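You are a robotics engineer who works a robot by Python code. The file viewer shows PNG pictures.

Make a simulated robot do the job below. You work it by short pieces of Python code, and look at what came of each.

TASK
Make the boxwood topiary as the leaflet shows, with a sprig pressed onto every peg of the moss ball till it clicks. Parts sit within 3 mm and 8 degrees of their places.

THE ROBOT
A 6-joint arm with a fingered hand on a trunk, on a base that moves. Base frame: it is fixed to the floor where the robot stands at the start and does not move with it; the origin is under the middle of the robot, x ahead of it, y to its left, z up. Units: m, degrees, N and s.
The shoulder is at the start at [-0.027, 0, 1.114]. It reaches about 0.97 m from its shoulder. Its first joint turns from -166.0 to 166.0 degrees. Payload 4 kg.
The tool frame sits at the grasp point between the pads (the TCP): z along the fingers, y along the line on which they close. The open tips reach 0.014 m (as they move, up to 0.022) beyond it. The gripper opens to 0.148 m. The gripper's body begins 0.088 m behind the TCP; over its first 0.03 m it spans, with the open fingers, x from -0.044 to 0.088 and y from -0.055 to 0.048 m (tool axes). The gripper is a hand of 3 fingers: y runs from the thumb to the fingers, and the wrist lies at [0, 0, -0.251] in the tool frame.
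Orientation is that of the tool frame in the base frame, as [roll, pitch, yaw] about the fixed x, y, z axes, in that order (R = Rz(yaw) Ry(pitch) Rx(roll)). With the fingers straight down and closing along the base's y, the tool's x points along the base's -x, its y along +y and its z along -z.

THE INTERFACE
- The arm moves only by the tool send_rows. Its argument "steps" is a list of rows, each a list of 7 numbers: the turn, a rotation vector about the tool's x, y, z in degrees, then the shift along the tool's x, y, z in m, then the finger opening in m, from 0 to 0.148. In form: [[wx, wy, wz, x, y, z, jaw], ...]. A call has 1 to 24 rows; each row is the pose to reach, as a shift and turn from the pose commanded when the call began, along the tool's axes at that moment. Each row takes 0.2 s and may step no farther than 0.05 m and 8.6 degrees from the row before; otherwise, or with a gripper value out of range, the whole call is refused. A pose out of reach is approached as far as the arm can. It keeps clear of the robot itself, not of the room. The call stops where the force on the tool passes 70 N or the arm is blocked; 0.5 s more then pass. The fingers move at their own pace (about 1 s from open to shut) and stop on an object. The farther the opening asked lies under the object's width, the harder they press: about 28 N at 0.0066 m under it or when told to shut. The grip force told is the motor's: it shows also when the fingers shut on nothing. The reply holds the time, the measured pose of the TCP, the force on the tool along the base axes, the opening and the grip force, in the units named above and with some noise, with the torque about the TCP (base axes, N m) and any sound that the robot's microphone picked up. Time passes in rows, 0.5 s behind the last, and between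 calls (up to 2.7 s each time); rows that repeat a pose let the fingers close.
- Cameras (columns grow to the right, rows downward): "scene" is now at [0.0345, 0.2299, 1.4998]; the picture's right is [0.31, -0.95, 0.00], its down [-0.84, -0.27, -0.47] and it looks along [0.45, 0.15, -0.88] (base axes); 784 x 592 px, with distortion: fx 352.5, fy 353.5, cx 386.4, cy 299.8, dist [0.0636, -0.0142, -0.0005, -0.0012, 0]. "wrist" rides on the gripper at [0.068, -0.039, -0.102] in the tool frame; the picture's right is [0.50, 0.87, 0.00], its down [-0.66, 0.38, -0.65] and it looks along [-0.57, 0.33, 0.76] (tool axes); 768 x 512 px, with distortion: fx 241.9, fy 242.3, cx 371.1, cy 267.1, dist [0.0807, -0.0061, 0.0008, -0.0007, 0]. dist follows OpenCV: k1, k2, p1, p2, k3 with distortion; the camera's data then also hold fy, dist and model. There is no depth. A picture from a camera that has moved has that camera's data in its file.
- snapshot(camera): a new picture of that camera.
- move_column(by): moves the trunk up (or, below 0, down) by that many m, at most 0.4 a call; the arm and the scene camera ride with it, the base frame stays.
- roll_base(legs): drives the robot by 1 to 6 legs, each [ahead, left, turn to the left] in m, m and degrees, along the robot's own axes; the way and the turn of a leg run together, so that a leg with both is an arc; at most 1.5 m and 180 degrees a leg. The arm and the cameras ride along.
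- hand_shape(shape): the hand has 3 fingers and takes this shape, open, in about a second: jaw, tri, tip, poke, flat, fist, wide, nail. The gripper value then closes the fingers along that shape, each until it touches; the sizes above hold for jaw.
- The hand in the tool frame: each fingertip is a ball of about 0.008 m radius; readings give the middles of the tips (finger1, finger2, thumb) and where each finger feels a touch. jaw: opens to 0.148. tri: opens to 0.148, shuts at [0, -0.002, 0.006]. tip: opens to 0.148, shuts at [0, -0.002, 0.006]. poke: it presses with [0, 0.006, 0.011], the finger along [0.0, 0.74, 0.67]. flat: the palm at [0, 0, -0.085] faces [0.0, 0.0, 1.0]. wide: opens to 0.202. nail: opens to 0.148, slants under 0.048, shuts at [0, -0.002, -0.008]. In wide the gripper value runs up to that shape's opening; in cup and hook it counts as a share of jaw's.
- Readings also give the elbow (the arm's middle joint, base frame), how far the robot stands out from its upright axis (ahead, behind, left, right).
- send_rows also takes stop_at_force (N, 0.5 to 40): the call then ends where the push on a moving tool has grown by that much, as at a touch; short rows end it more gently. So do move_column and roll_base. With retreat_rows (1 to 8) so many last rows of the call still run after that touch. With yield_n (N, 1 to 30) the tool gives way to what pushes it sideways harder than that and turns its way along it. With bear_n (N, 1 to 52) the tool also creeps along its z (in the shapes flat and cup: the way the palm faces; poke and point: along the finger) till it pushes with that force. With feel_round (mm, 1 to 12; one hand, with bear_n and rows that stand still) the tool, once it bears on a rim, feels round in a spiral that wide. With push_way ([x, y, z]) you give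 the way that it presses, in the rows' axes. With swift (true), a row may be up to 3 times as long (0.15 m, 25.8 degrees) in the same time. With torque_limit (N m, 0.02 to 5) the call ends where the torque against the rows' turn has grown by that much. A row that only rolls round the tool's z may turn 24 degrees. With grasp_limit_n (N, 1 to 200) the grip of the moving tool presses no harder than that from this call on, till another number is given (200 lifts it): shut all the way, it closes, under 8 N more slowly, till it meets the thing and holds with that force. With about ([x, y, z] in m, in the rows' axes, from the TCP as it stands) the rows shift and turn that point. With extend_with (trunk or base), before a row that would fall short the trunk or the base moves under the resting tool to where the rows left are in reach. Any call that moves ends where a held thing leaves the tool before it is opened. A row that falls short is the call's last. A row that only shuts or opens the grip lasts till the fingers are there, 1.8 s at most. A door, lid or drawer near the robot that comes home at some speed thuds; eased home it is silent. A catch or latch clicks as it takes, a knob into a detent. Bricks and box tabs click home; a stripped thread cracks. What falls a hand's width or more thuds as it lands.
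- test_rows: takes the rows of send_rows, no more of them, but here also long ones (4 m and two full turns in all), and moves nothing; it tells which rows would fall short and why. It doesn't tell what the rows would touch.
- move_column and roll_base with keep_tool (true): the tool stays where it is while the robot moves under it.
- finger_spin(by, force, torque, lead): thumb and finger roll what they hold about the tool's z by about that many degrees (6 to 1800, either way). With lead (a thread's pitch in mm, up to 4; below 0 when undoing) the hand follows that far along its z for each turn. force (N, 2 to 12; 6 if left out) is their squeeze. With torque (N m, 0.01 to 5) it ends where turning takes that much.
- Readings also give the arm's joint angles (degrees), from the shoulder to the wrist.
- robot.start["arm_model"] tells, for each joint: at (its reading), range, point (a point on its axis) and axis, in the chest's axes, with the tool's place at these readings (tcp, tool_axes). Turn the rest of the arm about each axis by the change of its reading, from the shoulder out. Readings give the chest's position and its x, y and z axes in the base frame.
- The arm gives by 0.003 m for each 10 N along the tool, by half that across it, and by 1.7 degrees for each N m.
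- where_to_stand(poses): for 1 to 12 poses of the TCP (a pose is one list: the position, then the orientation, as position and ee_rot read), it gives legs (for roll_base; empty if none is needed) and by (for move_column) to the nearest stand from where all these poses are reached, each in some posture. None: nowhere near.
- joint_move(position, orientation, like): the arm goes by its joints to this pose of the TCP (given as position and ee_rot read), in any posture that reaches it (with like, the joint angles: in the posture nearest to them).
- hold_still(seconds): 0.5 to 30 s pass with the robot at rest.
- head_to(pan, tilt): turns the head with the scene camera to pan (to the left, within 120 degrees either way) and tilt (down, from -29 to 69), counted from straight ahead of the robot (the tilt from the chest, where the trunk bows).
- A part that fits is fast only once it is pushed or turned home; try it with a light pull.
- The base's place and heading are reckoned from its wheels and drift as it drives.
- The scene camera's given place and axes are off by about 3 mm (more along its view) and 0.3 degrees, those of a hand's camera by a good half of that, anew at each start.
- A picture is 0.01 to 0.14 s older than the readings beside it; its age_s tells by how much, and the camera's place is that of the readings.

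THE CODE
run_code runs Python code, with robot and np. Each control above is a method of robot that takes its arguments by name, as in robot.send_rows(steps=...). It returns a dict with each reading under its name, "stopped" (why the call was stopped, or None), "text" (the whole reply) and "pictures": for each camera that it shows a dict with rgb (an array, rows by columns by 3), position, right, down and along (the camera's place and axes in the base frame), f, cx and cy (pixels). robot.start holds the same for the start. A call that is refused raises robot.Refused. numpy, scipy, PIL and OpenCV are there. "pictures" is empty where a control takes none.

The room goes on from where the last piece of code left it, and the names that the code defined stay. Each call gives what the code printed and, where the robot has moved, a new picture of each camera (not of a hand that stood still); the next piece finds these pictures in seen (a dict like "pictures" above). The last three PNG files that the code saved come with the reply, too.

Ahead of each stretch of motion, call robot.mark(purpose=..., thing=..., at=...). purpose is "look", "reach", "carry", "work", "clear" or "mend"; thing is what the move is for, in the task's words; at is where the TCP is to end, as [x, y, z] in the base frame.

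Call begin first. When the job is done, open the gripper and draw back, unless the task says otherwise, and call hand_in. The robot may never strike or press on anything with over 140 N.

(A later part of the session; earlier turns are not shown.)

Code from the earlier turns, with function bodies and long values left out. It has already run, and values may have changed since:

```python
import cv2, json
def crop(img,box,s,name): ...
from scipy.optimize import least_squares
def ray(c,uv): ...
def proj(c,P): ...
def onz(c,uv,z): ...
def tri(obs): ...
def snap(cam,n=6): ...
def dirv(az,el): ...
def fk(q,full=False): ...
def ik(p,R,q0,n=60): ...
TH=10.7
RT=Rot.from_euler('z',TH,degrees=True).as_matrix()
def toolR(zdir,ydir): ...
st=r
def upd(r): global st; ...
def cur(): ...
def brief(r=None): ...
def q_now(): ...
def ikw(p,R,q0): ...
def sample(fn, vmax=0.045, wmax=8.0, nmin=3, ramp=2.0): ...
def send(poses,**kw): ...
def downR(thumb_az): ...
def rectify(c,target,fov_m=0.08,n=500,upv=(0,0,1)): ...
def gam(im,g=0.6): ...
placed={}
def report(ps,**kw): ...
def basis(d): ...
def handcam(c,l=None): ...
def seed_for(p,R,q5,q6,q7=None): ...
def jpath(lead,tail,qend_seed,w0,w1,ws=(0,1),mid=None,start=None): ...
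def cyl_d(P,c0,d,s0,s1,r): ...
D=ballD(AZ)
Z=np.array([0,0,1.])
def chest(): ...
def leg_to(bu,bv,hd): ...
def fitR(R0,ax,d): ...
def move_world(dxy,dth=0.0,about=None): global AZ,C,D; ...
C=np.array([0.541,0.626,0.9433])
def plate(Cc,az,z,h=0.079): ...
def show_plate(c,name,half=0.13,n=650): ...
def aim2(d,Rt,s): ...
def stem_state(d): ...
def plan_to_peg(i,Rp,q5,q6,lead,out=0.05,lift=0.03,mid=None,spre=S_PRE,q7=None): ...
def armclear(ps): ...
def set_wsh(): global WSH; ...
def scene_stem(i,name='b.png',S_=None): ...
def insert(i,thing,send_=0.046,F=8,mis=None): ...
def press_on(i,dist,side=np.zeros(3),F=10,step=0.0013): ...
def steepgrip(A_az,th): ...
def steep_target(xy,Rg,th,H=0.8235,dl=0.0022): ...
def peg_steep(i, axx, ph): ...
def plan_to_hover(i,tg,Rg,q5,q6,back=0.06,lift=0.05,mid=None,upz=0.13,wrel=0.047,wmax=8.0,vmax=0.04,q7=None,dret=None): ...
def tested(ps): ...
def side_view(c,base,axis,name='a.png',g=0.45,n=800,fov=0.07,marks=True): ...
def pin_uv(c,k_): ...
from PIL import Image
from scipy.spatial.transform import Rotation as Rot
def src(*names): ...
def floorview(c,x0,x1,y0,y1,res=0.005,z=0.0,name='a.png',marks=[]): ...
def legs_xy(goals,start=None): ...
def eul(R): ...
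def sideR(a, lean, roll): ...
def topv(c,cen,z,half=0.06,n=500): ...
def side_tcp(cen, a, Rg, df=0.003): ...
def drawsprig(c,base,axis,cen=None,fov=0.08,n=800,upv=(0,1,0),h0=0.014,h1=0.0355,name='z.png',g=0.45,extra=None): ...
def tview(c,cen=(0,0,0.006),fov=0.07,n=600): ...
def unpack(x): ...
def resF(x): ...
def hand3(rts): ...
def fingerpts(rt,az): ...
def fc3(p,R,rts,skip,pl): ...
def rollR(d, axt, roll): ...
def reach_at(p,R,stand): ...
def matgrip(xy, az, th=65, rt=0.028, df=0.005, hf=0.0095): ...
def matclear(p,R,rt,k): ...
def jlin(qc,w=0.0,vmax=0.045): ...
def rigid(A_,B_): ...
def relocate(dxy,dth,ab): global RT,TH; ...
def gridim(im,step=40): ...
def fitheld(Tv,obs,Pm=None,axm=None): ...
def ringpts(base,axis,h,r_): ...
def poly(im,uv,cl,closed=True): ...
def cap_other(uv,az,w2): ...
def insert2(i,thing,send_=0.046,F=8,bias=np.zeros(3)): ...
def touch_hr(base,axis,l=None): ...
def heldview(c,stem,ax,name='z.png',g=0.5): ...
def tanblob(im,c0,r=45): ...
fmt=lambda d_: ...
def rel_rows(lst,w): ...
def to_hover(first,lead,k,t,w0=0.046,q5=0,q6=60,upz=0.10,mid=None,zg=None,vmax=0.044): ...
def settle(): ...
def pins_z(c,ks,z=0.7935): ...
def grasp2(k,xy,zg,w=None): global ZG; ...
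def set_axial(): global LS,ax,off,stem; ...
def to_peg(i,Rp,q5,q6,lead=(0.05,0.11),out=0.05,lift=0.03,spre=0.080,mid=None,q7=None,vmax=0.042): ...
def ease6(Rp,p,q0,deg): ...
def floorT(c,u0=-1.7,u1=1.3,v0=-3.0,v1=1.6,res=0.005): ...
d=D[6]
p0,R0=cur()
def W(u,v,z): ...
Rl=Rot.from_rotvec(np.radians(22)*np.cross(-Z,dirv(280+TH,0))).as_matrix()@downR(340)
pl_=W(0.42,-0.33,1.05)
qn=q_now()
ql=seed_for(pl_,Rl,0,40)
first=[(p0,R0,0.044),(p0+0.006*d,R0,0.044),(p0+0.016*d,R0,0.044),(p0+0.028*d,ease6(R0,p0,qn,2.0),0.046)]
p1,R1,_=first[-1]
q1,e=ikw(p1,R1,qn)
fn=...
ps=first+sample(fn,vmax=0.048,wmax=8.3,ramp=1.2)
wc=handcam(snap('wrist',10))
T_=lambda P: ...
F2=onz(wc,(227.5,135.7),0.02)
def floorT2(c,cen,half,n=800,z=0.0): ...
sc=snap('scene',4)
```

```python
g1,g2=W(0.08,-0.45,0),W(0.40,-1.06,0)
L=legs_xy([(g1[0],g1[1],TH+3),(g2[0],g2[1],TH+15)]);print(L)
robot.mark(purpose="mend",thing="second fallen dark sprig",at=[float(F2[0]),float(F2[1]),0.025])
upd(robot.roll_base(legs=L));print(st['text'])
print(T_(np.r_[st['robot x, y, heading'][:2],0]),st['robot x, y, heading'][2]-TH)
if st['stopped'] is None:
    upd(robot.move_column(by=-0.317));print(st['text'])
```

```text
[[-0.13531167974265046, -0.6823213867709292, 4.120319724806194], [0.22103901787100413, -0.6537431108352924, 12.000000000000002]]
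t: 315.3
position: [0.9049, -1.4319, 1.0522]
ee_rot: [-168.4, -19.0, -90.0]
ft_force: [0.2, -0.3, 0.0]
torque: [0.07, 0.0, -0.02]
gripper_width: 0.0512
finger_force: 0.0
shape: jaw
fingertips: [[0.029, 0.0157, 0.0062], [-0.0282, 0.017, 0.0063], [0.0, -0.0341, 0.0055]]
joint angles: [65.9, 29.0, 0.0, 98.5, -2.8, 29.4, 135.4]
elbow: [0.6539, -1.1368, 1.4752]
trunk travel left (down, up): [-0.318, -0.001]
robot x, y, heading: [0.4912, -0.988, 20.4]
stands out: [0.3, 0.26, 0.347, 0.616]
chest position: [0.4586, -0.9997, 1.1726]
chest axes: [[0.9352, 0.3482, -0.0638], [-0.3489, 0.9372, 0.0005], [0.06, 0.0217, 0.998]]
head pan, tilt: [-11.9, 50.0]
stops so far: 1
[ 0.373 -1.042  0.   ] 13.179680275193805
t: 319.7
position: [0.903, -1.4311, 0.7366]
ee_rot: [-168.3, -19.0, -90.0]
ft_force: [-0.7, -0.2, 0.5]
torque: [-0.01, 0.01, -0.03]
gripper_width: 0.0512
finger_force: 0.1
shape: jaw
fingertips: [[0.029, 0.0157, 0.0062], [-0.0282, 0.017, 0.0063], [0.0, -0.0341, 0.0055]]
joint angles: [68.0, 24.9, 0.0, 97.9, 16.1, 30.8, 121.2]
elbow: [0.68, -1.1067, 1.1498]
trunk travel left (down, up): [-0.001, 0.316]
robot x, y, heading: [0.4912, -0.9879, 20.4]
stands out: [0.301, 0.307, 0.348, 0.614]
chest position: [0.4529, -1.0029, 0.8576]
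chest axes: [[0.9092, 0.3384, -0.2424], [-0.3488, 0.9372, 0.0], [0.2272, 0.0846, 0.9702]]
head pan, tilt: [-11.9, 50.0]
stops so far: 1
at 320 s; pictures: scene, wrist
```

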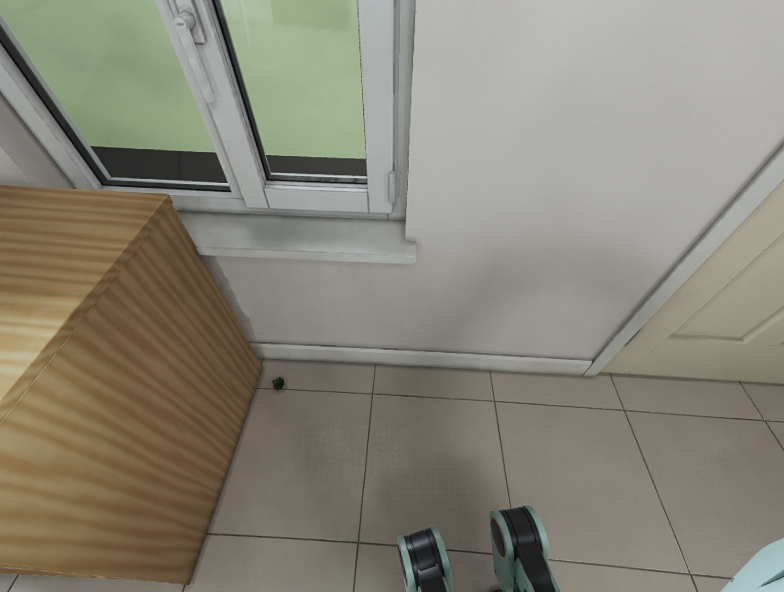

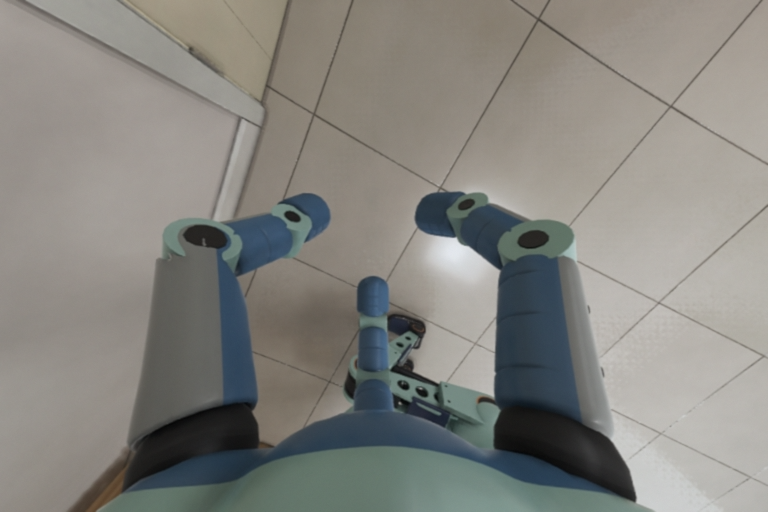

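```python
wc_old=wc
sc=snap('scene',12)
F3=onz(sc,(278.5,383.5),0.02);print('sprig',F3,T_(F3),'camera',T_(sc['position']))
for n_,px_,z in (('skirt',(263,359),0),('skirt',(585,376),0),('end far',(262,361),0),('end near',(188,584),0),('top back right',(169,195),0.785)): print(n_,T_(onz(sc,px_,z)))
def onu_(c,uv,u):
    dr=np.ravel(ray(c,uv));t=(u-T_(c['position'])[0])/(dr@RT[:,0]);return T_(c['position']+t*dr)
w_=onu_(sc,(406,240),1.175);print('sill top at wall',w_,'front',T_(onz(sc,(415,257),w_[2])),T_(onz(sc,(198,249),w_[2])))
a,_,_=rectify(sc,F3,0.12,600)
Image.fromarray(np.hstack([gam(a,0.5),gam(floorT2(sc,F3,0.06,600,0.02),0.5)])).save('z.png')
```

```text
sprig [ 1.0715 -0.2772  0.02  ] [ 1.038 -0.41   0.02 ] camera [ 0.426 -0.83   1.25 ]
skirt [ 1.153 -0.317  0.   ]
skirt [ 1.108 -1.582  0.   ]
end far [ 1.144 -0.316  0.   ]
end near [ 0.467 -0.296  0.   ]
top back right [ 1.107 -0.334  0.785]
sill top at wall [ 1.175 -0.867  0.613] front [ 1.108 -0.89   0.613] [ 1.123 -0.32   0.613]
at 320 s; pictures: z.png
```

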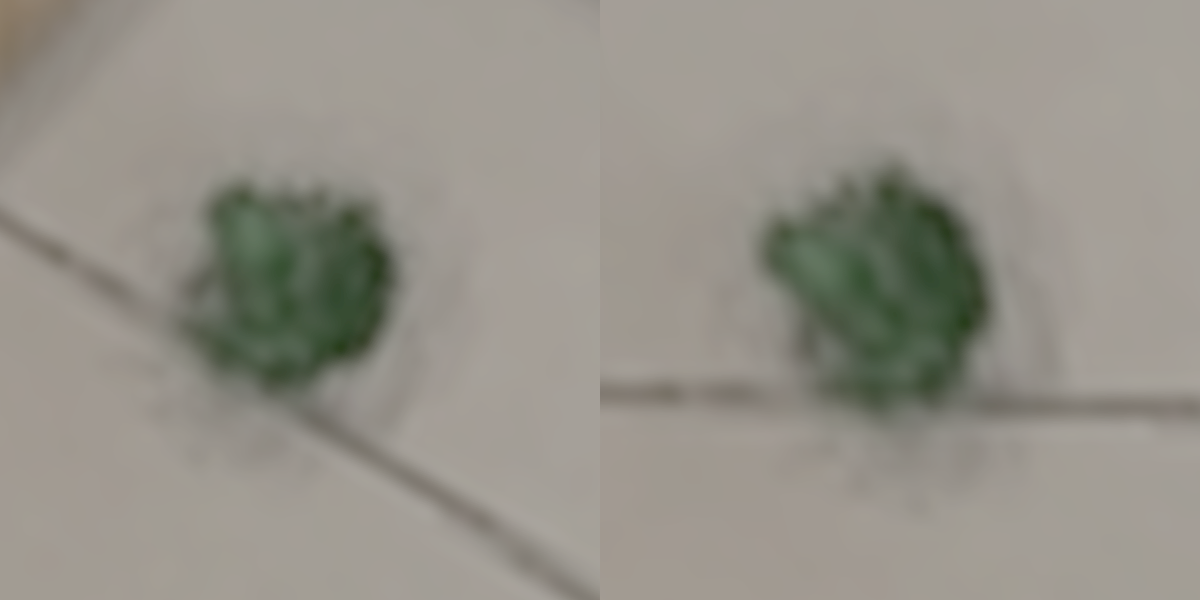

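```python
bx,by,bh=st['robot x, y, heading']
def leanR(thumb_az,lean,lean_az):   # odom azimuths; fingers tilt toward lean_az
    zt=-np.cos(np.radians(lean))*Z+np.sin(np.radians(lean))*dirv(lean_az,0)
    return Rot.from_rotvec(np.radians(lean)*np.cross(-Z,dirv(lean_az,0))).as_matrix()@toolR([0,0,-1],-dirv(thumb_az,0))
for dist in (0.385,0.40,0.415):
  for z in (0.02,0.12):
    P_=np.array([bx,by,z])+dist*dirv(bh,0);Rg=leanR(bh+60,18,bh);q,e=ikw(P_,Rg,[0,105,60,0,-20,110]);cp,cR=chest()
    el=fk(q,True)[2][2]@cR.T+cp
    print(dist,z,q.round(0),round(e*1000,1),'elbow ahead',((el-[bx,by,0])@dirv(bh,0)).round(3),el[2].round(3),robot.where_to_stand(poses=[[float(v) for v in P_]+eul(Rg)])['text'].replace('\n',' '))
hv=np.array([bx,by,0.13])+0.385*dirv(bh,0);Rg=leanR(bh+60,18,bh);qh,e=ikw(hv,Rg,[0,95,80,0,-25,110]);print(qh)
```

```text
0.385 0.02 [ -0. 111.  56.   0. -19. 120.] 0.0 elbow ahead 0.273 0.604 legs: [] by: 0.0
0.385 0.12 [ -0.  93.  84.   0. -29. 120.] 0.0 elbow ahead 0.335 0.705 legs: [] by: 0.0
0.4 0.02 [ -0. 111.  52.   0. -16. 120.] 0.0 elbow ahead 0.271 0.602 legs: [] by: 0.0
0.4 0.12 [ -0.  93.  82.   0. -26. 120.] 0.0 elbow ahead 0.335 0.706 legs: [] by: 0.0
0.415 0.02 [ -0. 112.  49.   0. -13. 120.] 0.0 elbow ahead 0.268 0.599 legs: None by: None
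0.415 0.12 [ -0.  93.  79.   0. -24. 120.] 0.0 elbow ahead 0.336 0.706 legs: [] by: 0.0
[ -0.079   91.2975  86.1414   0.0878 -29.4705 119.9994]
at 320 s; pictures: scene, wrist
```

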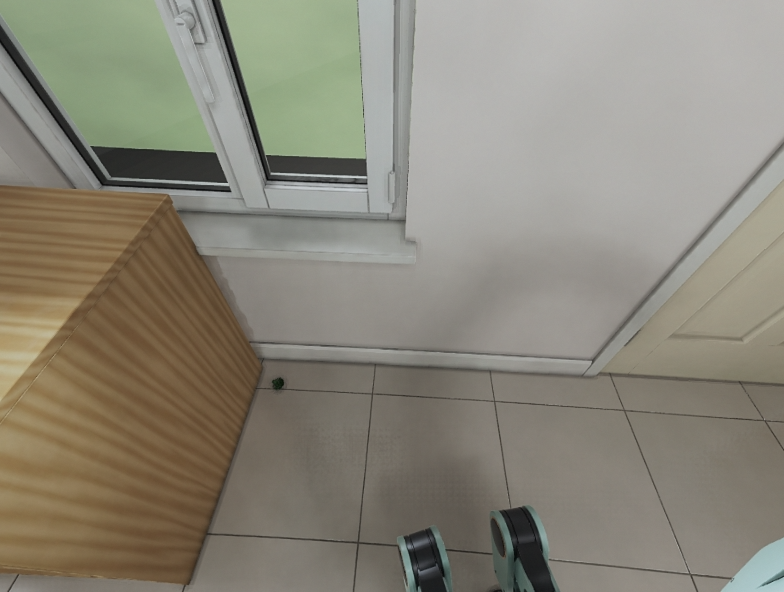

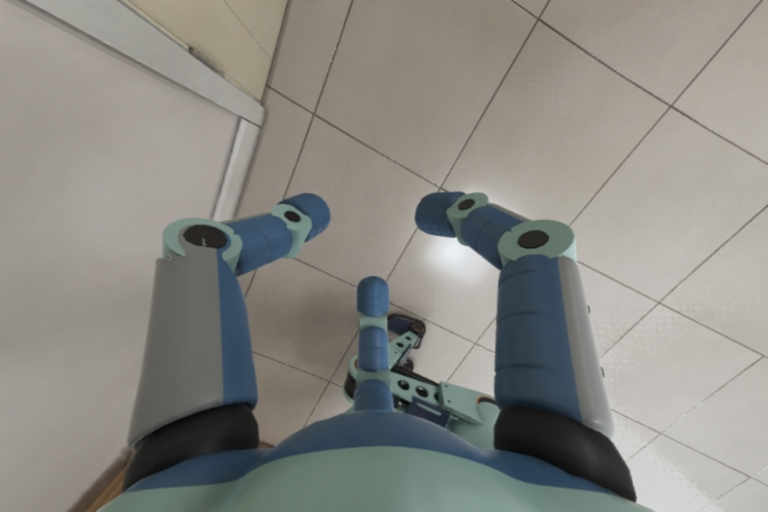

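```python
Rg=leanR(bh+115,18,bh);qh,e=ikw(hv,Rg,[0,95,80,0,-25,60]);print(qh)
like=[float(v) for v in [qh[0],qh[1],0,qh[2],qh[3],qh[4],qh[5]]]
try:
    upd(robot.joint_move(position=[float(v) for v in hv],orientation=eul(Rg),like=like));brief()
    HD=TH+43;g=F3[:2]-0.51*dirv(HD,0)[:2]
    L=legs_xy([(g[0],g[1],HD)]);print(L)
    upd(robot.roll_base(legs=L,stop_at_force=8));print(st['text'])
except robot.Refused as e: print('refused',e)
```

```text
[ -0.0795  91.2971  86.1422   0.0868 -29.4707  65.0012]
t: 324.0 | position: [0.8531, -0.8544, 0.1305] | ee_rot: [172.2, -16.4, 46.5] | ft_force: [-0.1, 0.5, -0.4] | torque: [-0.01, -0.01, -0.03] | gripper_width: 0.0507 | finger_force: 0.0 | fingertips: [[0.029, 0.0157, 0.0062], [-0.0282, 0.017, 0.0063], [0.0, -0.0341, 0.0055]] | joint angles: [0.1, 91.5, 0.0, 85.9, -0.1, -29.4, 65.0] | stops so far: 1
[[0.3959751820806993, 0.11456172884565599, 29.820319724806197]]
t: 332.7
position: [0.9848, -0.3859, 0.1298]
ee_rot: [172.2, -16.3, 75.9]
ft_force: [-0.6, -0.2, -0.9]
torque: [0.01, 0.0, -0.01]
gripper_width: 0.0507
finger_force: 0.1
shape: jaw
fingertips: [[0.029, 0.0157, 0.0062], [-0.0282, 0.017, 0.0063], [0.0, -0.0341, 0.0055]]
joint angles: [0.2, 91.5, 0.0, 85.9, -0.3, -29.4, 65.0]
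elbow: [0.9546, -0.4219, 0.7129]
trunk travel left (down, up): [-0.002, 0.315]
robot x, y, heading: [0.7364, -0.6783, 49.5]
stands out: [0.441, 0.307, 0.348, 0.26]
chest position: [0.7093, -0.7097, 0.8584]
chest axes: [[0.6282, 0.7394, -0.2422], [-0.7621, 0.6475, 0.0], [0.1568, 0.1845, 0.9702]]
head pan, tilt: [-11.9, 50.0]
stops so far: 1
at 333 s; pictures: scene, wrist
```

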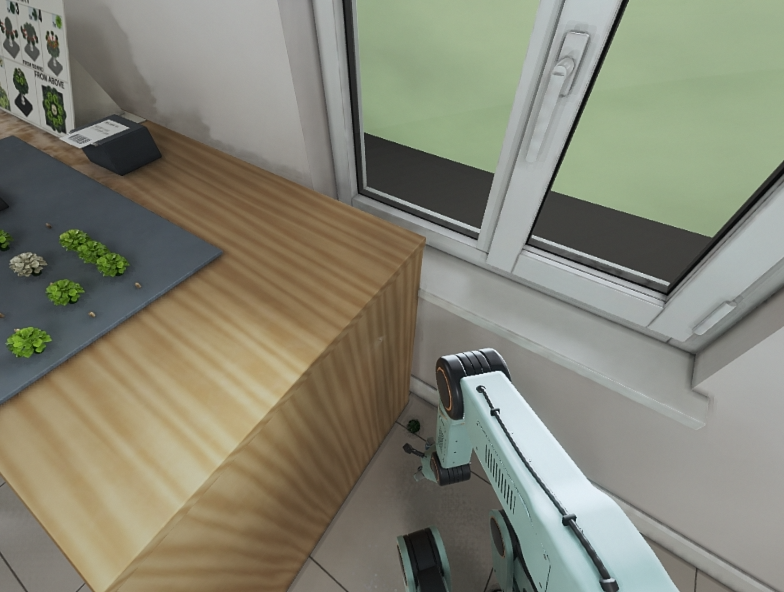

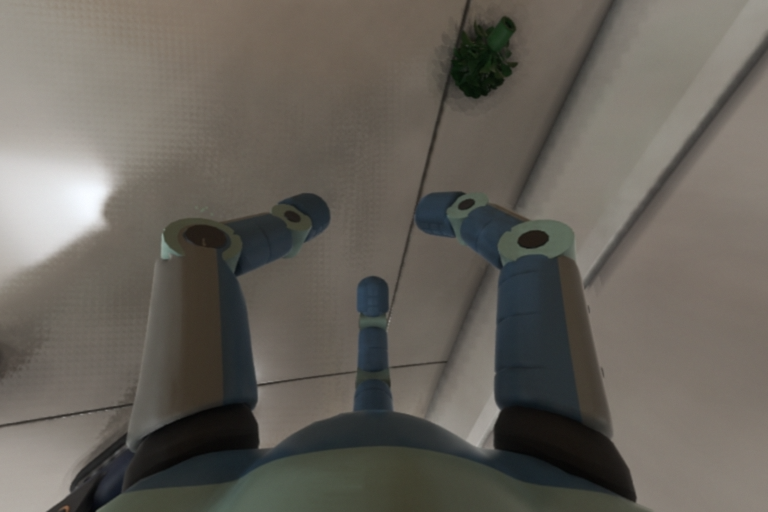

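```python
K1=handcam(snap('wrist',10));LK1=dict(st);sc2=snap('scene',12)
F4=onz(K1,(483,62),0.017);F5=onz(sc2,(413,426),0.017);print(F4,F5,T_(F4),T_(K1['position']),T_(sc2['position']))
a,TK1,UK1=rectify(K1,F4,0.08,700);b,TS2,US2=rectify(sc2,F5,0.08,700)
Image.fromarray(np.hstack([gam(a,0.45),gam(b,0.45)])).save('z.png')
Image.fromarray(np.hstack([gam(floorT2(K1,F4,0.16,640),0.6),gam(floorT2(sc2,F5,0.16,640),0.6)])).save('y.png')
```

```text
[ 1.0788 -0.2655  0.017 ] [ 1.0738 -0.2683  0.017 ] [ 1.047 -0.399  0.017] [ 0.902 -0.452  0.241] [ 0.597 -0.555  1.25 ]
at 334 s; pictures: z.png, y.png
```

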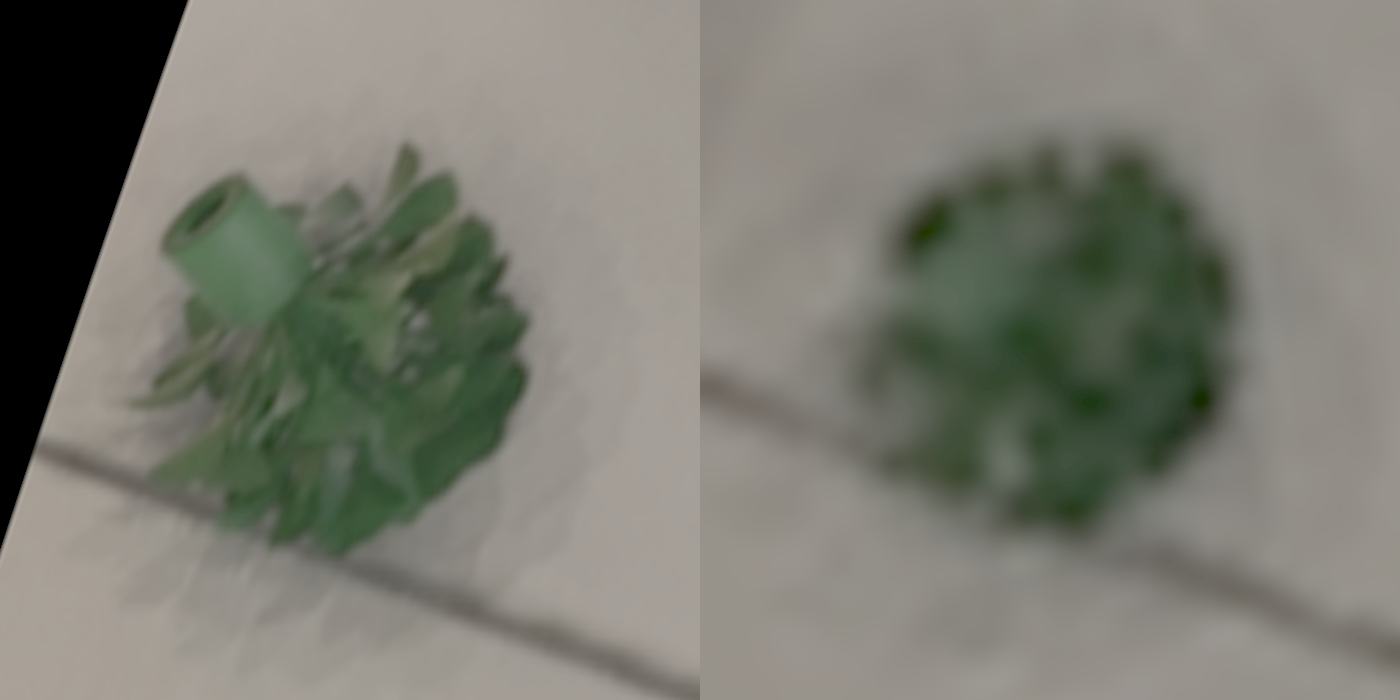

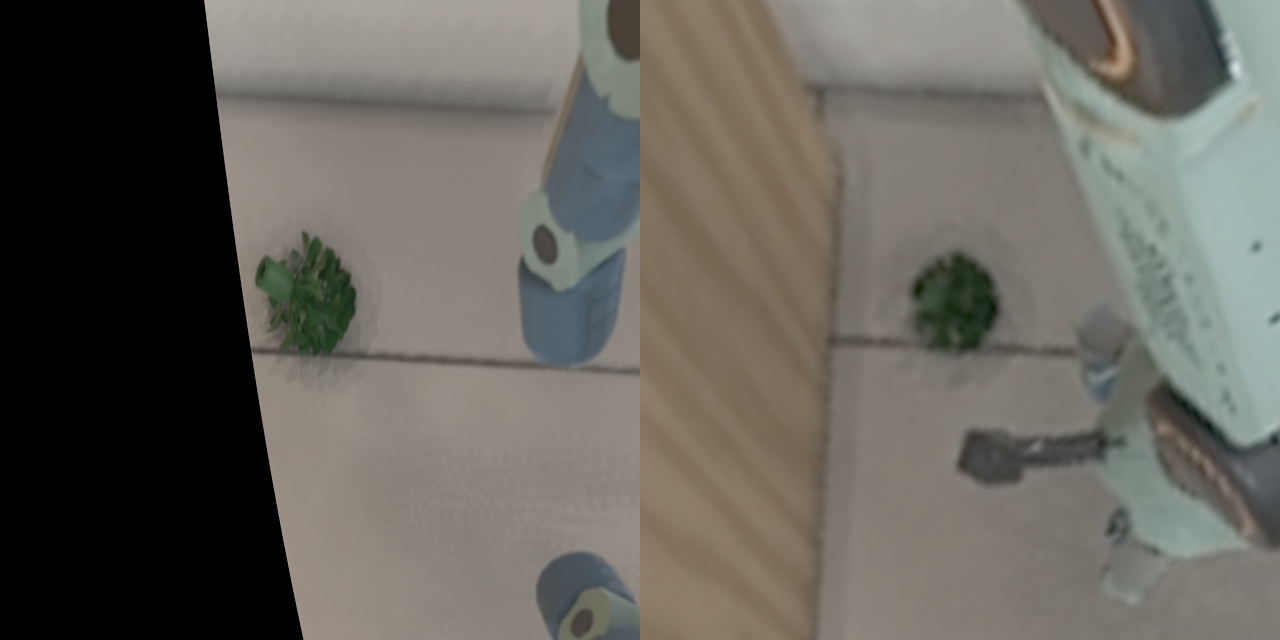

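```python
def TD(az,el=0): return dirv(az+TH,el)
def fit_floor(c,T,pe,pb,pc,ratio,zc=0.0185):
    def res_(x):
        a=-TD(x[2],x[3]);cen=np.r_[x[:2],zc];b=cen-0.0235*a;q=T(np.array([b,b+0.012*a,cen]));v=c['position']-b;v/=np.linalg.norm(v)
        return np.r_[(q[0]-pe)/3,(q[1]-pb)/5,(q[2]-pc)/12,(-a@v-ratio)/0.05]
    s=least_squares(res_,np.r_[F4[:2],80,45],x_scale=[1e-3,1e-3,1,1]);print(s.x,s.fun.round(1));x=s.x
    a=-TD(x[2],x[3]);cen=np.r_[x[:2],zc];return cen,a
cen2,a2=fit_floor(K1,TK1,(205,212),(265,285),(345,365),0.40)
drawsprig(K1,cen2-0.0235*a2,a2,cen=F4,upv=Z,h0=0.0135,h1=0.030,n=700);
print(T_(cen2),np.linalg.norm(cen2[:2]-st['robot x, y, heading'][:2]),np.degrees(np.arctan2(*(cen2[:2]-st['robot x, y, heading'][:2])[::-1]))-st['robot x, y, heading'][2])
bx,by,bh=st['robot x, y, heading'];azT=np.degrees(np.arctan2(a2[1],a2[0]))
for dist in (0.36,0.375,0.39):
  for lean in (20,25):
    row=[]
    for name,tz in (('thumb',azT),('f1',azT+120)):
        Rg=leanR(tz,lean,azT+180);P_=np.array([bx,by,0.026])+dist*dirv(bh,0)
        q,e=ikw(P_,Rg,[10,108,60,-45,-25,0 if name=='thumb' else -110])
        row.append((name,q.round(0).tolist(),robot.where_to_stand(poses=[[float(v) for v in P_]+eul(Rg)])['text'].replace('\n',' ')))
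    print(dist,lean,row)
```

```text
[ 1.0759 -0.2644 83.7521 50.0023] [-0.2 -0.1  0.9  0.4 -1.3 -0.7 -0.1]
[ 1.044 -0.398  0.018] 0.5353660895612934 1.1372013690159548
0.36 20 [('thumb', [7.0, 111.0, 58.0, -48.0, -23.0, -1.0], 'legs: [] by: 0.0'), ('f1', [7.0, 111.0, 58.0, -48.0, -23.0, -121.0], 'legs: [] by: 0.0')]
0.36 25 [('thumb', [9.0, 112.0, 57.0, -49.0, -29.0, -2.0], 'legs: [] by: 0.0'), ('f1', [9.0, 112.0, 57.0, -49.0, -29.0, -122.0], 'legs: [] by: 0.0')]
0.375 20 [('thumb', [7.0, 111.0, 55.0, -53.0, -21.0, 5.0], 'legs: [] by: 0.0'), ('f1', [7.0, 111.0, 55.0, -53.0, -21.0, -115.0], 'legs: [] by: 0.0')]
0.375 25 [('thumb', [9.0, 113.0, 54.0, -53.0, -27.0, 3.0], 'legs: [] by: 0.0'), ('f1', [9.0, 113.0, 54.0, -53.0, -27.0, -117.0], 'legs: [] by: 0.0')]
0.39 20 [('thumb', [7.0, 111.0, 51.0, -59.0, -19.0, 11.0], 'legs: [] by: 0.0'), ('f1', [7.0, 111.0, 51.0, -59.0, -19.0, -109.0], 'legs: [] by: 0.0')]
0.39 25 [('thumb', [9.0, 113.0, 51.0, -57.0, -25.0, 8.0], 'legs: [] by: 0.0'), ('f1', [9.0, 113.0, 51.0, -57.0, -25.0, -112.0], 'legs: [] by: 0.0')]
at 334 s; pictures: scene, wrist, z.png
```

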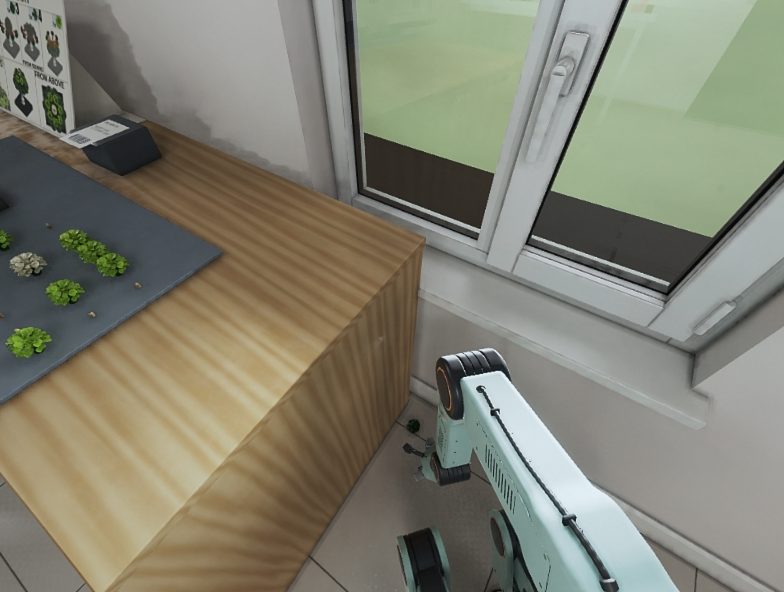

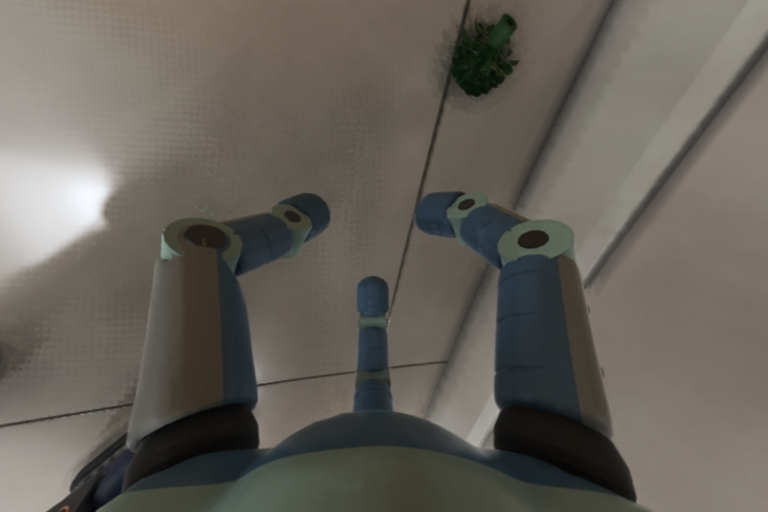

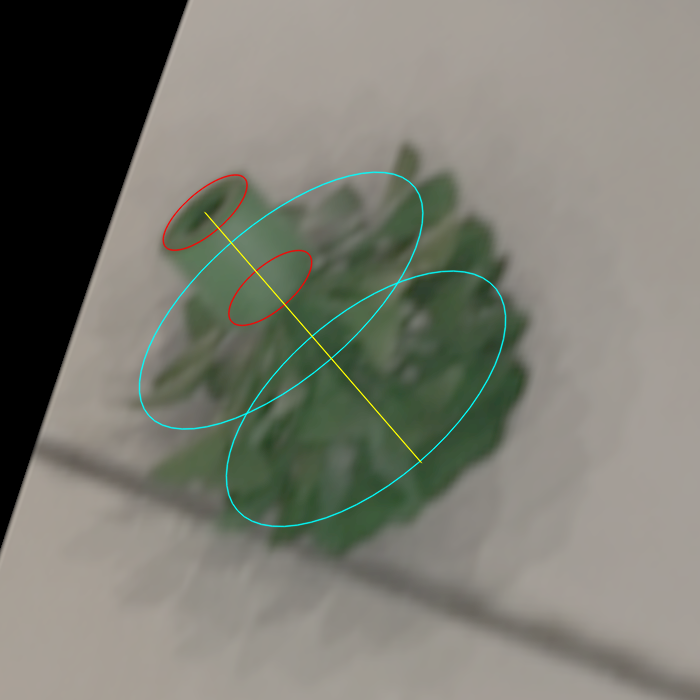

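```python
def core_d(P,j):
    k_=1.0 if j<10 else 0.92
    return np.minimum(cyl_d(P,C,D[j],0.0635,0.05+0.012+0.020*k_,0.0197*k_),np.minimum(cyl_d(P,C,D[j],0.07,0.05+0.012+0.024*k_,0.0155*k_),cyl_d(P,C,D[j],0.07,0.05+0.012+0.028*k_,0.011*k_)))
def palm_pts():
    A=np.radians(np.arange(0,360,20));return np.array([[r_*np.cos(a),r_*np.sin(a),z,0.004] for r_,z in ((0,-0.089),(0.015,-0.089),(0.028,-0.092),(0.038,-0.10),(0.042,-0.115),(0.04,-0.135)) for a in A])
def fc4(p,R,rts,skip,pl=None,prox=True):
    pl=placed if pl is None else pl
    H=hand3(rts)
    ex=[np.r_[dirv(a,0)*(0.0548+0.4*(r_-0.0238))*(1-t)+dirv(a,0)*0.038*t+(-0.041-0.059*t)*Z,0.012] for a,r_ in zip((30,150,270),rts) for t in np.linspace(0.15,1,6)]
    H=np.r_[H,ex,palm_pts(),[[0.074,-0.043,-0.108,0.02],[0.05,-0.03,-0.14,0.02]]];P=H[:,:3]@R.T+p;r=H[:,3]
    pg=min((min((cyl_d(P,C,D[j],0.04,0.05,0.0063)-r).min(),(cyl_d(P,C,D[j],0.05,0.0604 if j not in pl else 0.0635,0.0027 if j not in pl else 0.0057)-r).min()),j) for j in range(18) if j!=skip)
    cr=min([((core_d(P,j)-r).min(),j) for j in pl if j!=skip]+[(1,-1)])
    bl=(np.linalg.norm(P-C,axis=1)-r-0.046).min()
    return (round(float(pg[0])*1000,1),pg[1]),(round(float(cr[0])*1000,1),cr[1]),round(float(bl)*1000,1)
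for th,df in ((75,0.003),(90,0.0),(90,0.007),(100,0.004),(110,0.003)):
    a_=np.array([0,-np.sin(np.radians(th)),-np.cos(np.radians(th))]);h_=np.array([0,np.cos(np.radians(th)),-np.sin(np.radians(th))])
    s_=np.array([0,0.0115,0.006])-0.0092*a_-df*h_
    for roll in (80,90,100):
        Rp=rollR(D[9],a_,roll);o=[fc4(C+s*D[9]-Rp@s_,Rp,(0.023,)*3,9) for s in (0.05,0.058,0.066,0.075)]
        print(th,df,roll,'pegs',min(x[0] for x in o),'cores',min(x[1] for x in o),'ball',o[0][2],'open',fc4(C+0.051*D[9]-Rp@s_,Rp,(0.029,)*3,9))
print('uneven grip')
a_=np.array([0.366,-0.92,-0.14]);s_=np.array([-0.0117,0.0238,0.007])
for roll in (70,80,90,100,110):
    Rp=rollR(D[9],a_,roll);o=[fc4(C+s*D[9]-Rp@s_,Rp,(0.0205,0.0255,0.021),9) for s in (0.05,0.058,0.066,0.075)]
    print(roll,'pegs',min(x[0] for x in o),'cores',min(x[1] for x in o),'ball',o[0][2],'open',fc4(C+0.051*D[9]-Rp@s_,Rp,(0.029,)*3,9))
```

```text
75 0.003 80 pegs (7.9, 10) cores (-1.4, 0) ball 8.0 open ((6.9, 10), (1.6, 0), 8.4)
75 0.003 90 pegs (12.4, 10) cores (3.9, 0) ball 8.0 open ((9.3, 10), (7.0, 0), 8.4)
75 0.003 100 pegs (11.8, 0) cores (-2.4, 0) ball 8.0 open ((11.0, 10), (0.7, 0), 8.4)
90 0.0 80 pegs (0.2, 10) cores (0.3, 0) ball 6.2 open ((-1.8, 10), (3.9, 0), 6.5)
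90 0.0 90 pegs (5.1, 10) cores (5.6, 0) ball 6.2 open ((2.9, 10), (9.6, 0), 6.5)
90 0.0 100 pegs (9.9, 10) cores (-0.6, 0) ball 6.2 open ((7.7, 10), (2.9, 0), 6.5)
90 0.007 80 pegs (3.5, 10) cores (-2.6, 0) ball 7.2 open ((2.2, 10), (0.9, 0), 7.5)
90 0.007 90 pegs (9.9, 10) cores (3.0, 0) ball 7.2 open ((6.7, 10), (6.6, 0), 7.5)
90 0.007 100 pegs (9.8, 0) cores (-3.6, 0) ball 7.2 open ((9.9, 10), (-0.1, 0), 7.5)
100 0.004 80 pegs (-2.3, 10) cores (-0.9, 0) ball 5.6 open ((-4.7, 10), (0.8, 1), 6.1)
100 0.004 90 pegs (4.3, 10) cores (4.7, 0) ball 5.6 open ((2.1, 10), (7.2, 1), 6.1)
100 0.004 100 pegs (8.9, 10) cores (-2.6, 1) ball 5.6 open ((6.4, 10), (-1.7, 1), 6.1)
110 0.003 80 pegs (-6.0, 10) cores (-3.5, 1) ball 2.8 open ((-9.6, 10), (-3.0, 1), 3.9)
110 0.003 90 pegs (-0.3, 10) cores (-3.0, 1) ball 2.8 open ((-2.3, 10), (-0.8, 1), 3.9)
110 0.003 100 pegs (4.3, 10) cores (-6.3, 1) ball 2.8 open ((2.9, 10), (-5.3, 1), 3.9)
uneven grip
70 pegs (-3.8, 0) cores (-16.7, 0) ball 1.9 open ((-2.5, 0), (-8.7, 0), 1.1)
80 pegs (2.1, 0) cores (-10.3, 0) ball 1.9 open ((3.3, 0), (-4.6, 0), 1.1)
90 pegs (7.6, 0) cores (-4.1, 0) ball 1.9 open ((8.9, 0), (0.7, 0), 1.1)
100 pegs (12.4, 0) cores (1.9, 0) ball 1.9 open ((13.7, 0), (6.0, 0), 1.1)
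110 pegs (16.8, 0) cores (1.5, 0) ball 1.9 open ((18.0, 0), (5.8, 0), 1.1)
at 334 s; pictures: none, as the robot has not moved
```

```python
LEAN=31;WOP=0.056;rto=WOP/2+0.008
def tilted_target(cen,a,lean=LEAN,gap=0.031,zth=0.0092):
    azT=np.degrees(np.arctan2(a[1],a[0]));Rg=leanR(azT,lean,azT+180)
    thumb=np.r_[cen[:2],zth]+gap*dirv(azT,0)
    return thumb-Rg@np.array([0,-rto,0.006]),Rg
tg,Rg=tilted_target(cen2,a2)
adv=np.linalg.norm(cen2[:2]-[bx,by])-0.378;shift=adv*dirv(bh,0)
hv=tg-0.075*Rg[:,2]+0.01*Z-shift
print(adv,tg,robot.where_to_stand(poses=[[float(v) for v in tg-shift]+eul(Rg),[float(v) for v in hv]+eul(Rg)])['text'])
qg,e=ikw(tg-shift,Rg,[10,110,55,-55,-30,0]);qh,e=ikw(hv,Rg,qg);print(qg,qh)
cp,cR=chest()
for q in (qh,(qh+qg)/2,qg):
    J=fk(q,True)[2]@cR.T+cp+shift;print('elbow',T_(J[2]),'forearm',T_(J[3]),'wrist',T_(J[4]))
ps=jlin(qh,WOP,vmax=0.03);print(len(ps));tested(ps)
```

```text
0.1573660895612934 [ 1.076  -0.2676  0.0329] legs: []
by: 0.0
[ 10.3373 113.5127  54.7913 -51.2848 -34.2559  -0.1509] [ 15.1702 100.229   80.3825 -44.9684 -42.8712 -14.3476]
elbow [ 1.057 -0.526  0.666] forearm [ 1.07  -0.528  0.55 ] wrist [ 1.025 -0.568  0.322]
elbow [ 1.03  -0.526  0.628] forearm [ 1.053 -0.521  0.514] wrist [ 1.03  -0.548  0.281]
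elbow [ 1.    -0.53   0.594] forearm [ 1.031 -0.516  0.482] wrist [ 1.03  -0.529  0.248]
16
every row is in reach
at 334 s; pictures: scene, wrist
```

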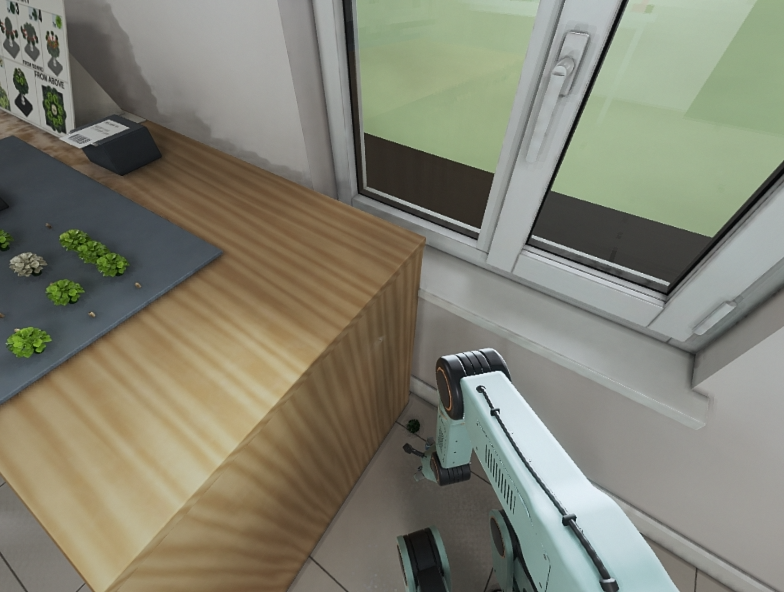

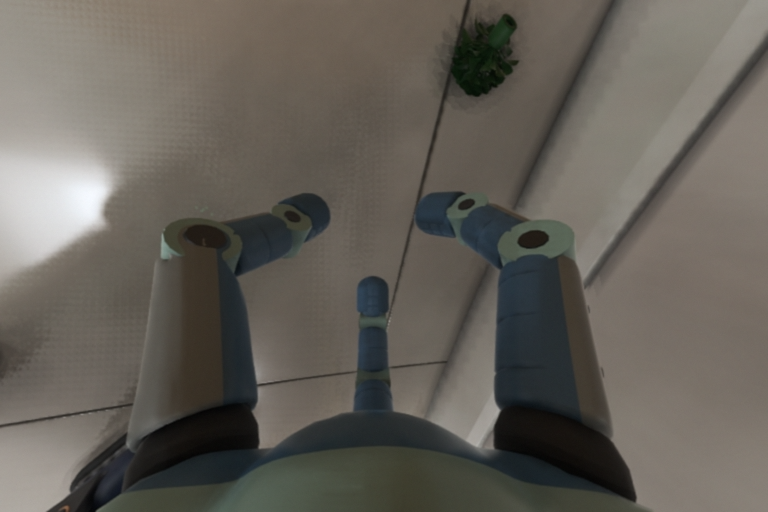

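```python
im=gam(sc2['rgb'],0.8).copy()
crop(im,(400,280,740,500),4,'z.png')
print('skirting',[T_(onz(sc2,p_,0)) for p_ in ((410,391),(437,406),(640,531),(740,586))])
for u in (1.17,1.18):
    w_=onu_(sc2,(709,398),u);print(u,'sill at wall',w_,'front corner',T_(onz(sc2,(706,423),w_[2])),'front by table',T_(onz(sc2,(420,290),w_[2])))
P_,e=tri([(sc,(415,257)),(sc2,(706,423))]);print('tri',T_(P_),e)
J=fk(q_now(),True);Jp=J[2]@cR.T+cp;Ja=J[3]@cR.T
el=Jp[2];print('elbow px',proj(sc2,np.array([el,el+0.05*Ja[2],el-0.05*Ja[2],el+0.05*dirv(bh,0)])).round(1))
```

```text
skirting [array([ 1.158, -0.328,  0.   ]), array([ 1.157, -0.441,  0.   ]), array([ 1.121, -1.104,  0.   ]), array([ 1.124, -1.338,  0.   ])]
1.17 sill at wall [ 1.17  -0.927  0.598] front corner [ 1.112 -0.923  0.598] front by table [ 1.138 -0.333  0.598]
1.18 sill at wall [ 1.18  -0.934  0.586] front corner [ 1.122 -0.93   0.586] front by table [ 1.148 -0.329  0.586]
tri [ 1.06  -0.886  0.66 ] [array([ 0.4, -0.8]), array([-1.2,  0.8])]
elbow px [[472.2 381.4]
 [443.2 387. ]
 [500.8 375.9]
 [461.8 355.5]]
at 334 s; pictures: z.png
```

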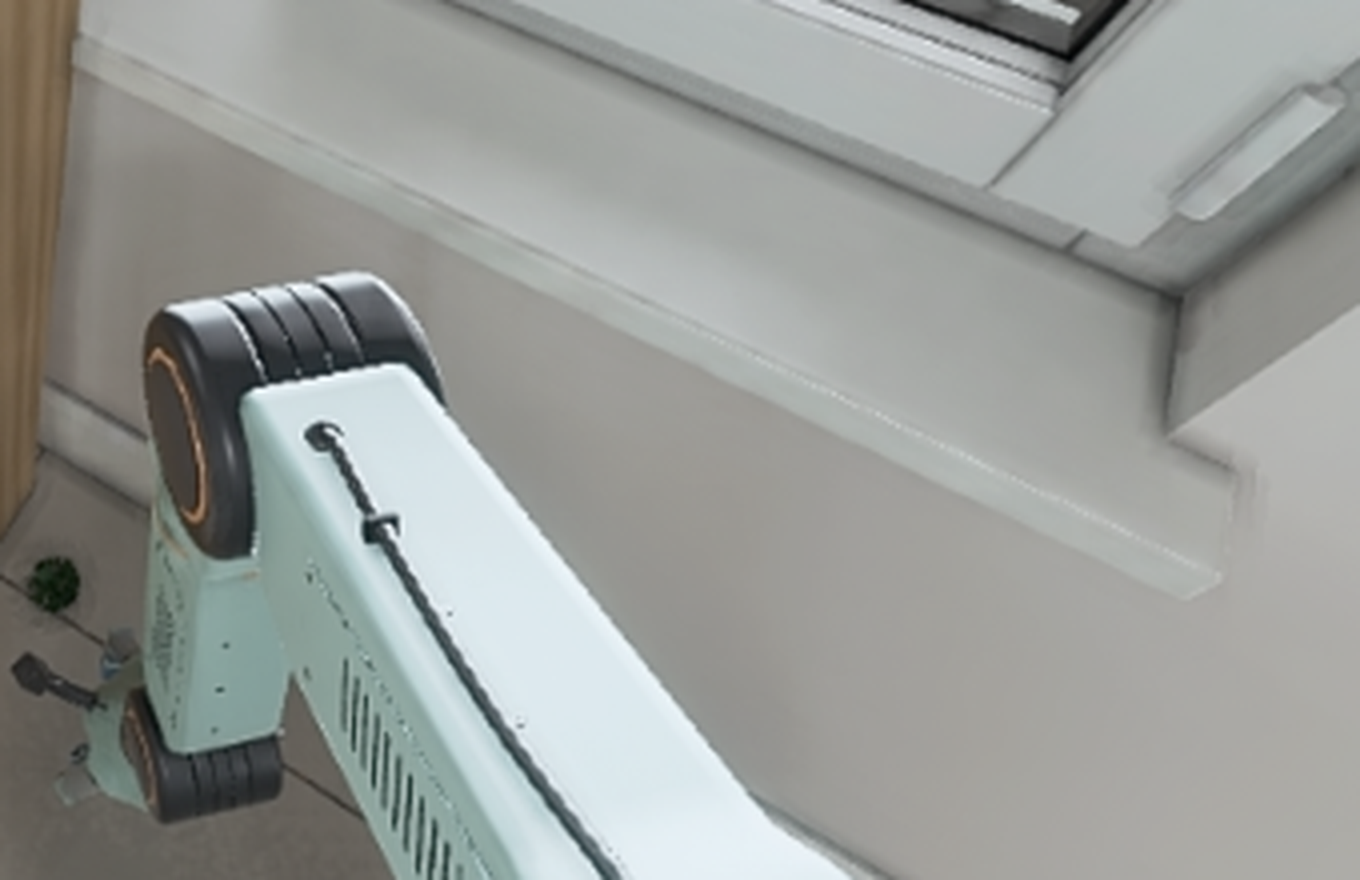

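```python
def rolled_target(cen,a,phi,**kw):
    tg,Rg=tilted_target(cen,a,**kw);Rr_=Rot.from_rotvec(np.radians(phi)*a).as_matrix();return cen+Rr_@(tg-cen),Rr_@Rg
def sill_clear(q,cp,cR):
    _,_,J,A=fk(q,True);J=J@cR.T+cp;A=A@cR.T;e1,e2=basis(A[2]);an=np.linspace(0,2*np.pi,24)
    Pd=np.concatenate([J[2]+s*0.05*A[2]+0.052*(np.outer(np.cos(an),e1)+np.outer(np.sin(an),e2)) for s in(-1,1)])
    f1=A[3];f2=np.cross(f1,A[2]);Pf=np.array([J[3]+t*f1+s*0.035*A[2]+w*0.038*f2 for t in np.linspace(-0.1,0.2,13) for s in(-1,1) for w in(-1,1)])
    Q=np.r_[Pd,Pf]@RT+WSH;du=1.098+0.04*(Q[:,1]+0.53)-Q[:,0];dz=np.maximum(0,np.abs(Q[:,2]-0.62)-0.025)
    return np.where(du>0,np.hypot(du,dz),np.where(dz>0,dz,du)).min(),(-0.315-Q[:,1]).min()
cp0,cR0=chest();Rb0=Rot.from_euler('z',bh,degrees=True).as_matrix()
out=[]
for phi in (-20,-15,-10,0,10,15,20):
  tg,Rg=rolled_target(cen2,a2,phi)
  if T_(tg-0.25*Rg[:,2])[0]>1.035: continue
  for brg in (214,220,226):
    for dist in (0.38,0.395,0.41):
        b=np.r_[cen2[:2],0]+dist*TD(brg);hd=brg-180+TH-6;Rb=Rot.from_euler('z',hd-bh,degrees=True).as_matrix();cp=b+Rb@(cp0-[bx,by,0]);cR=Rb@cR0
        q=np.array([10,110,55,-50,-30,0.]);cl=[]
        for s in (0,0.025,0.05):
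            q,e=ik(cR.T@(tg-s*Rg[:,2]+0.2*s*Z-cp),cR.T@Rg,q);cl.append(sill_clear(q,cp,cR))
            if s==0: q0_=q.copy()
        Rl_=Rb.T@Rg;pl_=np.array([bx,by,0])+Rb.T@(tg-b)
        okk=robot.where_to_stand(poses=[[float(v) for v in pl_]+eul(Rl_)]).get('legs')==[]
        print(phi,brg,dist,T_(b)[:2],q0_.round(0),(np.array(cl)[:,0]*1000).round(0),round(min(c_[1] for c_ in cl),3),okk)
```

```text
0 214 0.38 [ 0.729 -0.61 ] [  9. 114.  50. -69. -32.   5.] [37. 11. -9.] 0.154 True
0 214 0.395 [ 0.716 -0.618] [  8. 115.  47. -73. -31.  10.] [52. 24.  4.] 0.161 False
0 214 0.41 [ 0.704 -0.627] [  8. 115.  43. -77. -30.  16.] [69. 38. 17.] 0.166 False
0 220 0.38 [ 0.753 -0.642] [  8. 114.  53. -59. -33.   1.] [ 25.  -2. -21.] 0.15 True
0 220 0.395 [ 0.741 -0.651] [  8. 114.  50. -62. -31.   6.] [37. 11. -9.] 0.156 True
0 220 0.41 [ 0.73  -0.661] [  7. 115.  46. -66. -30.  11.] [51. 23.  3.] 0.163 False
0 226 0.38 [ 0.78  -0.671] [  7. 113.  55. -49. -34.  -1.] [ 18. -11. -29.] 0.142 True
0 226 0.395 [ 0.77  -0.682] [  7. 114.  52. -52. -32.   2.] [ 26.   0. -18.] 0.149 True
0 226 0.41 [ 0.759 -0.692] [  6. 114.  49. -55. -30.   6.] [38. 12. -8.] 0.157 True
10 214 0.38 [ 0.729 -0.61 ] [  6. 114.  57. -41. -36. -16.] [46. 21.  4.] 0.136 False
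10 214 0.395 [ 0.716 -0.618] [  6. 114.  54. -43. -34. -13.] [57. 33. 15.] 0.141 False
10 214 0.41 [ 0.704 -0.627] [  5. 114.  51. -45. -32.  -9.] [71. 45. 27.] 0.147 True
10 220 0.38 [ 0.753 -0.642] [  4. 114.  59. -32. -38. -17.] [40. 14. -2.] 0.127 False
10 220 0.395 [ 0.741 -0.651] [  4. 114.  56. -34. -35. -14.] [49. 25.  8.] 0.133 False
10 220 0.41 [ 0.73  -0.661] [  4. 114.  53. -36. -33. -12.] [61. 36. 19.] 0.14 True
10 226 0.38 [ 0.78  -0.671] [  3. 114.  60. -25. -39. -17.] [37. 12. -4.] 0.116 False
10 226 0.395 [ 0.77  -0.682] [  2. 114.  57. -26. -37. -15.] [44. 21.  6.] 0.123 False
10 226 0.41 [ 0.759 -0.692] [  2. 114.  55. -27. -34. -13.] [54. 32. 16.] 0.132 True
15 214 0.38 [ 0.729 -0.61 ] [  4. 114.  59. -29. -40. -22.] [55. 31. 14.] 0.125 False
15 214 0.395 [ 0.716 -0.618] [  4. 114.  56. -31. -37. -20.] [66. 41. 25.] 0.13 False
15 214 0.41 [ 0.704 -0.627] [  3. 114.  53. -32. -35. -18.] [78. 53. 36.] 0.136 False
15 220 0.38 [ 0.753 -0.642] [  2. 114.  60. -22. -41. -22.] [52. 28. 12.] 0.113 False
15 220 0.395 [ 0.741 -0.651] [  2. 114.  57. -23. -39. -21.] [60. 37. 22.] 0.12 False
15 220 0.41 [ 0.73  -0.661] [  2. 114.  55. -23. -36. -19.] [71. 48. 32.] 0.127 False
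15 226 0.38 [ 0.78  -0.671] [  0. 114.  61. -14. -42. -22.] [49. 29. 14.] 0.102 False
15 226 0.395 [ 0.77  -0.682] [  0. 114.  58. -15. -39. -21.] [58. 37. 23.] 0.11 False
15 226 0.41 [ 0.759 -0.692] [ -0. 114.  56. -15. -37. -20.] [67. 46. 32.] 0.118 True
20 214 0.38 [ 0.729 -0.61 ] [  2. 115.  60. -20. -43. -27.] [67. 44. 27.] 0.111 False
20 214 0.395 [ 0.716 -0.618] [  2. 115.  57. -20. -41. -26.] [77. 54. 37.] 0.117 False
20 214 0.41 [ 0.704 -0.627] [  1. 115.  55. -21. -38. -24.] [88. 64. 48.] 0.122 False
20 220 0.38 [ 0.753 -0.642] [ -0. 115.  60. -12. -44. -26.] [66. 45. 29.] 0.098 False
20 220 0.395 [ 0.741 -0.651] [ -0. 115.  58. -13. -42. -25.] [74. 53. 38.] 0.105 False
20 220 0.41 [ 0.73  -0.661] [ -1. 115.  55. -13. -39. -25.] [84. 62. 47.] 0.113 False
20 226 0.38 [ 0.78  -0.671] [ -2. 115.  61.  -5. -45. -25.] [63. 47. 35.] 0.088 False
20 226 0.395 [ 0.77  -0.682] [ -3. 115.  58.  -5. -42. -25.] [73. 56. 43.] 0.096 False
20 226 0.41 [ 0.759 -0.692] [ -3. 115.  56.  -5. -40. -25.] [82. 63. 51.] 0.104 True
at 334 s; pictures: scene, wrist
```

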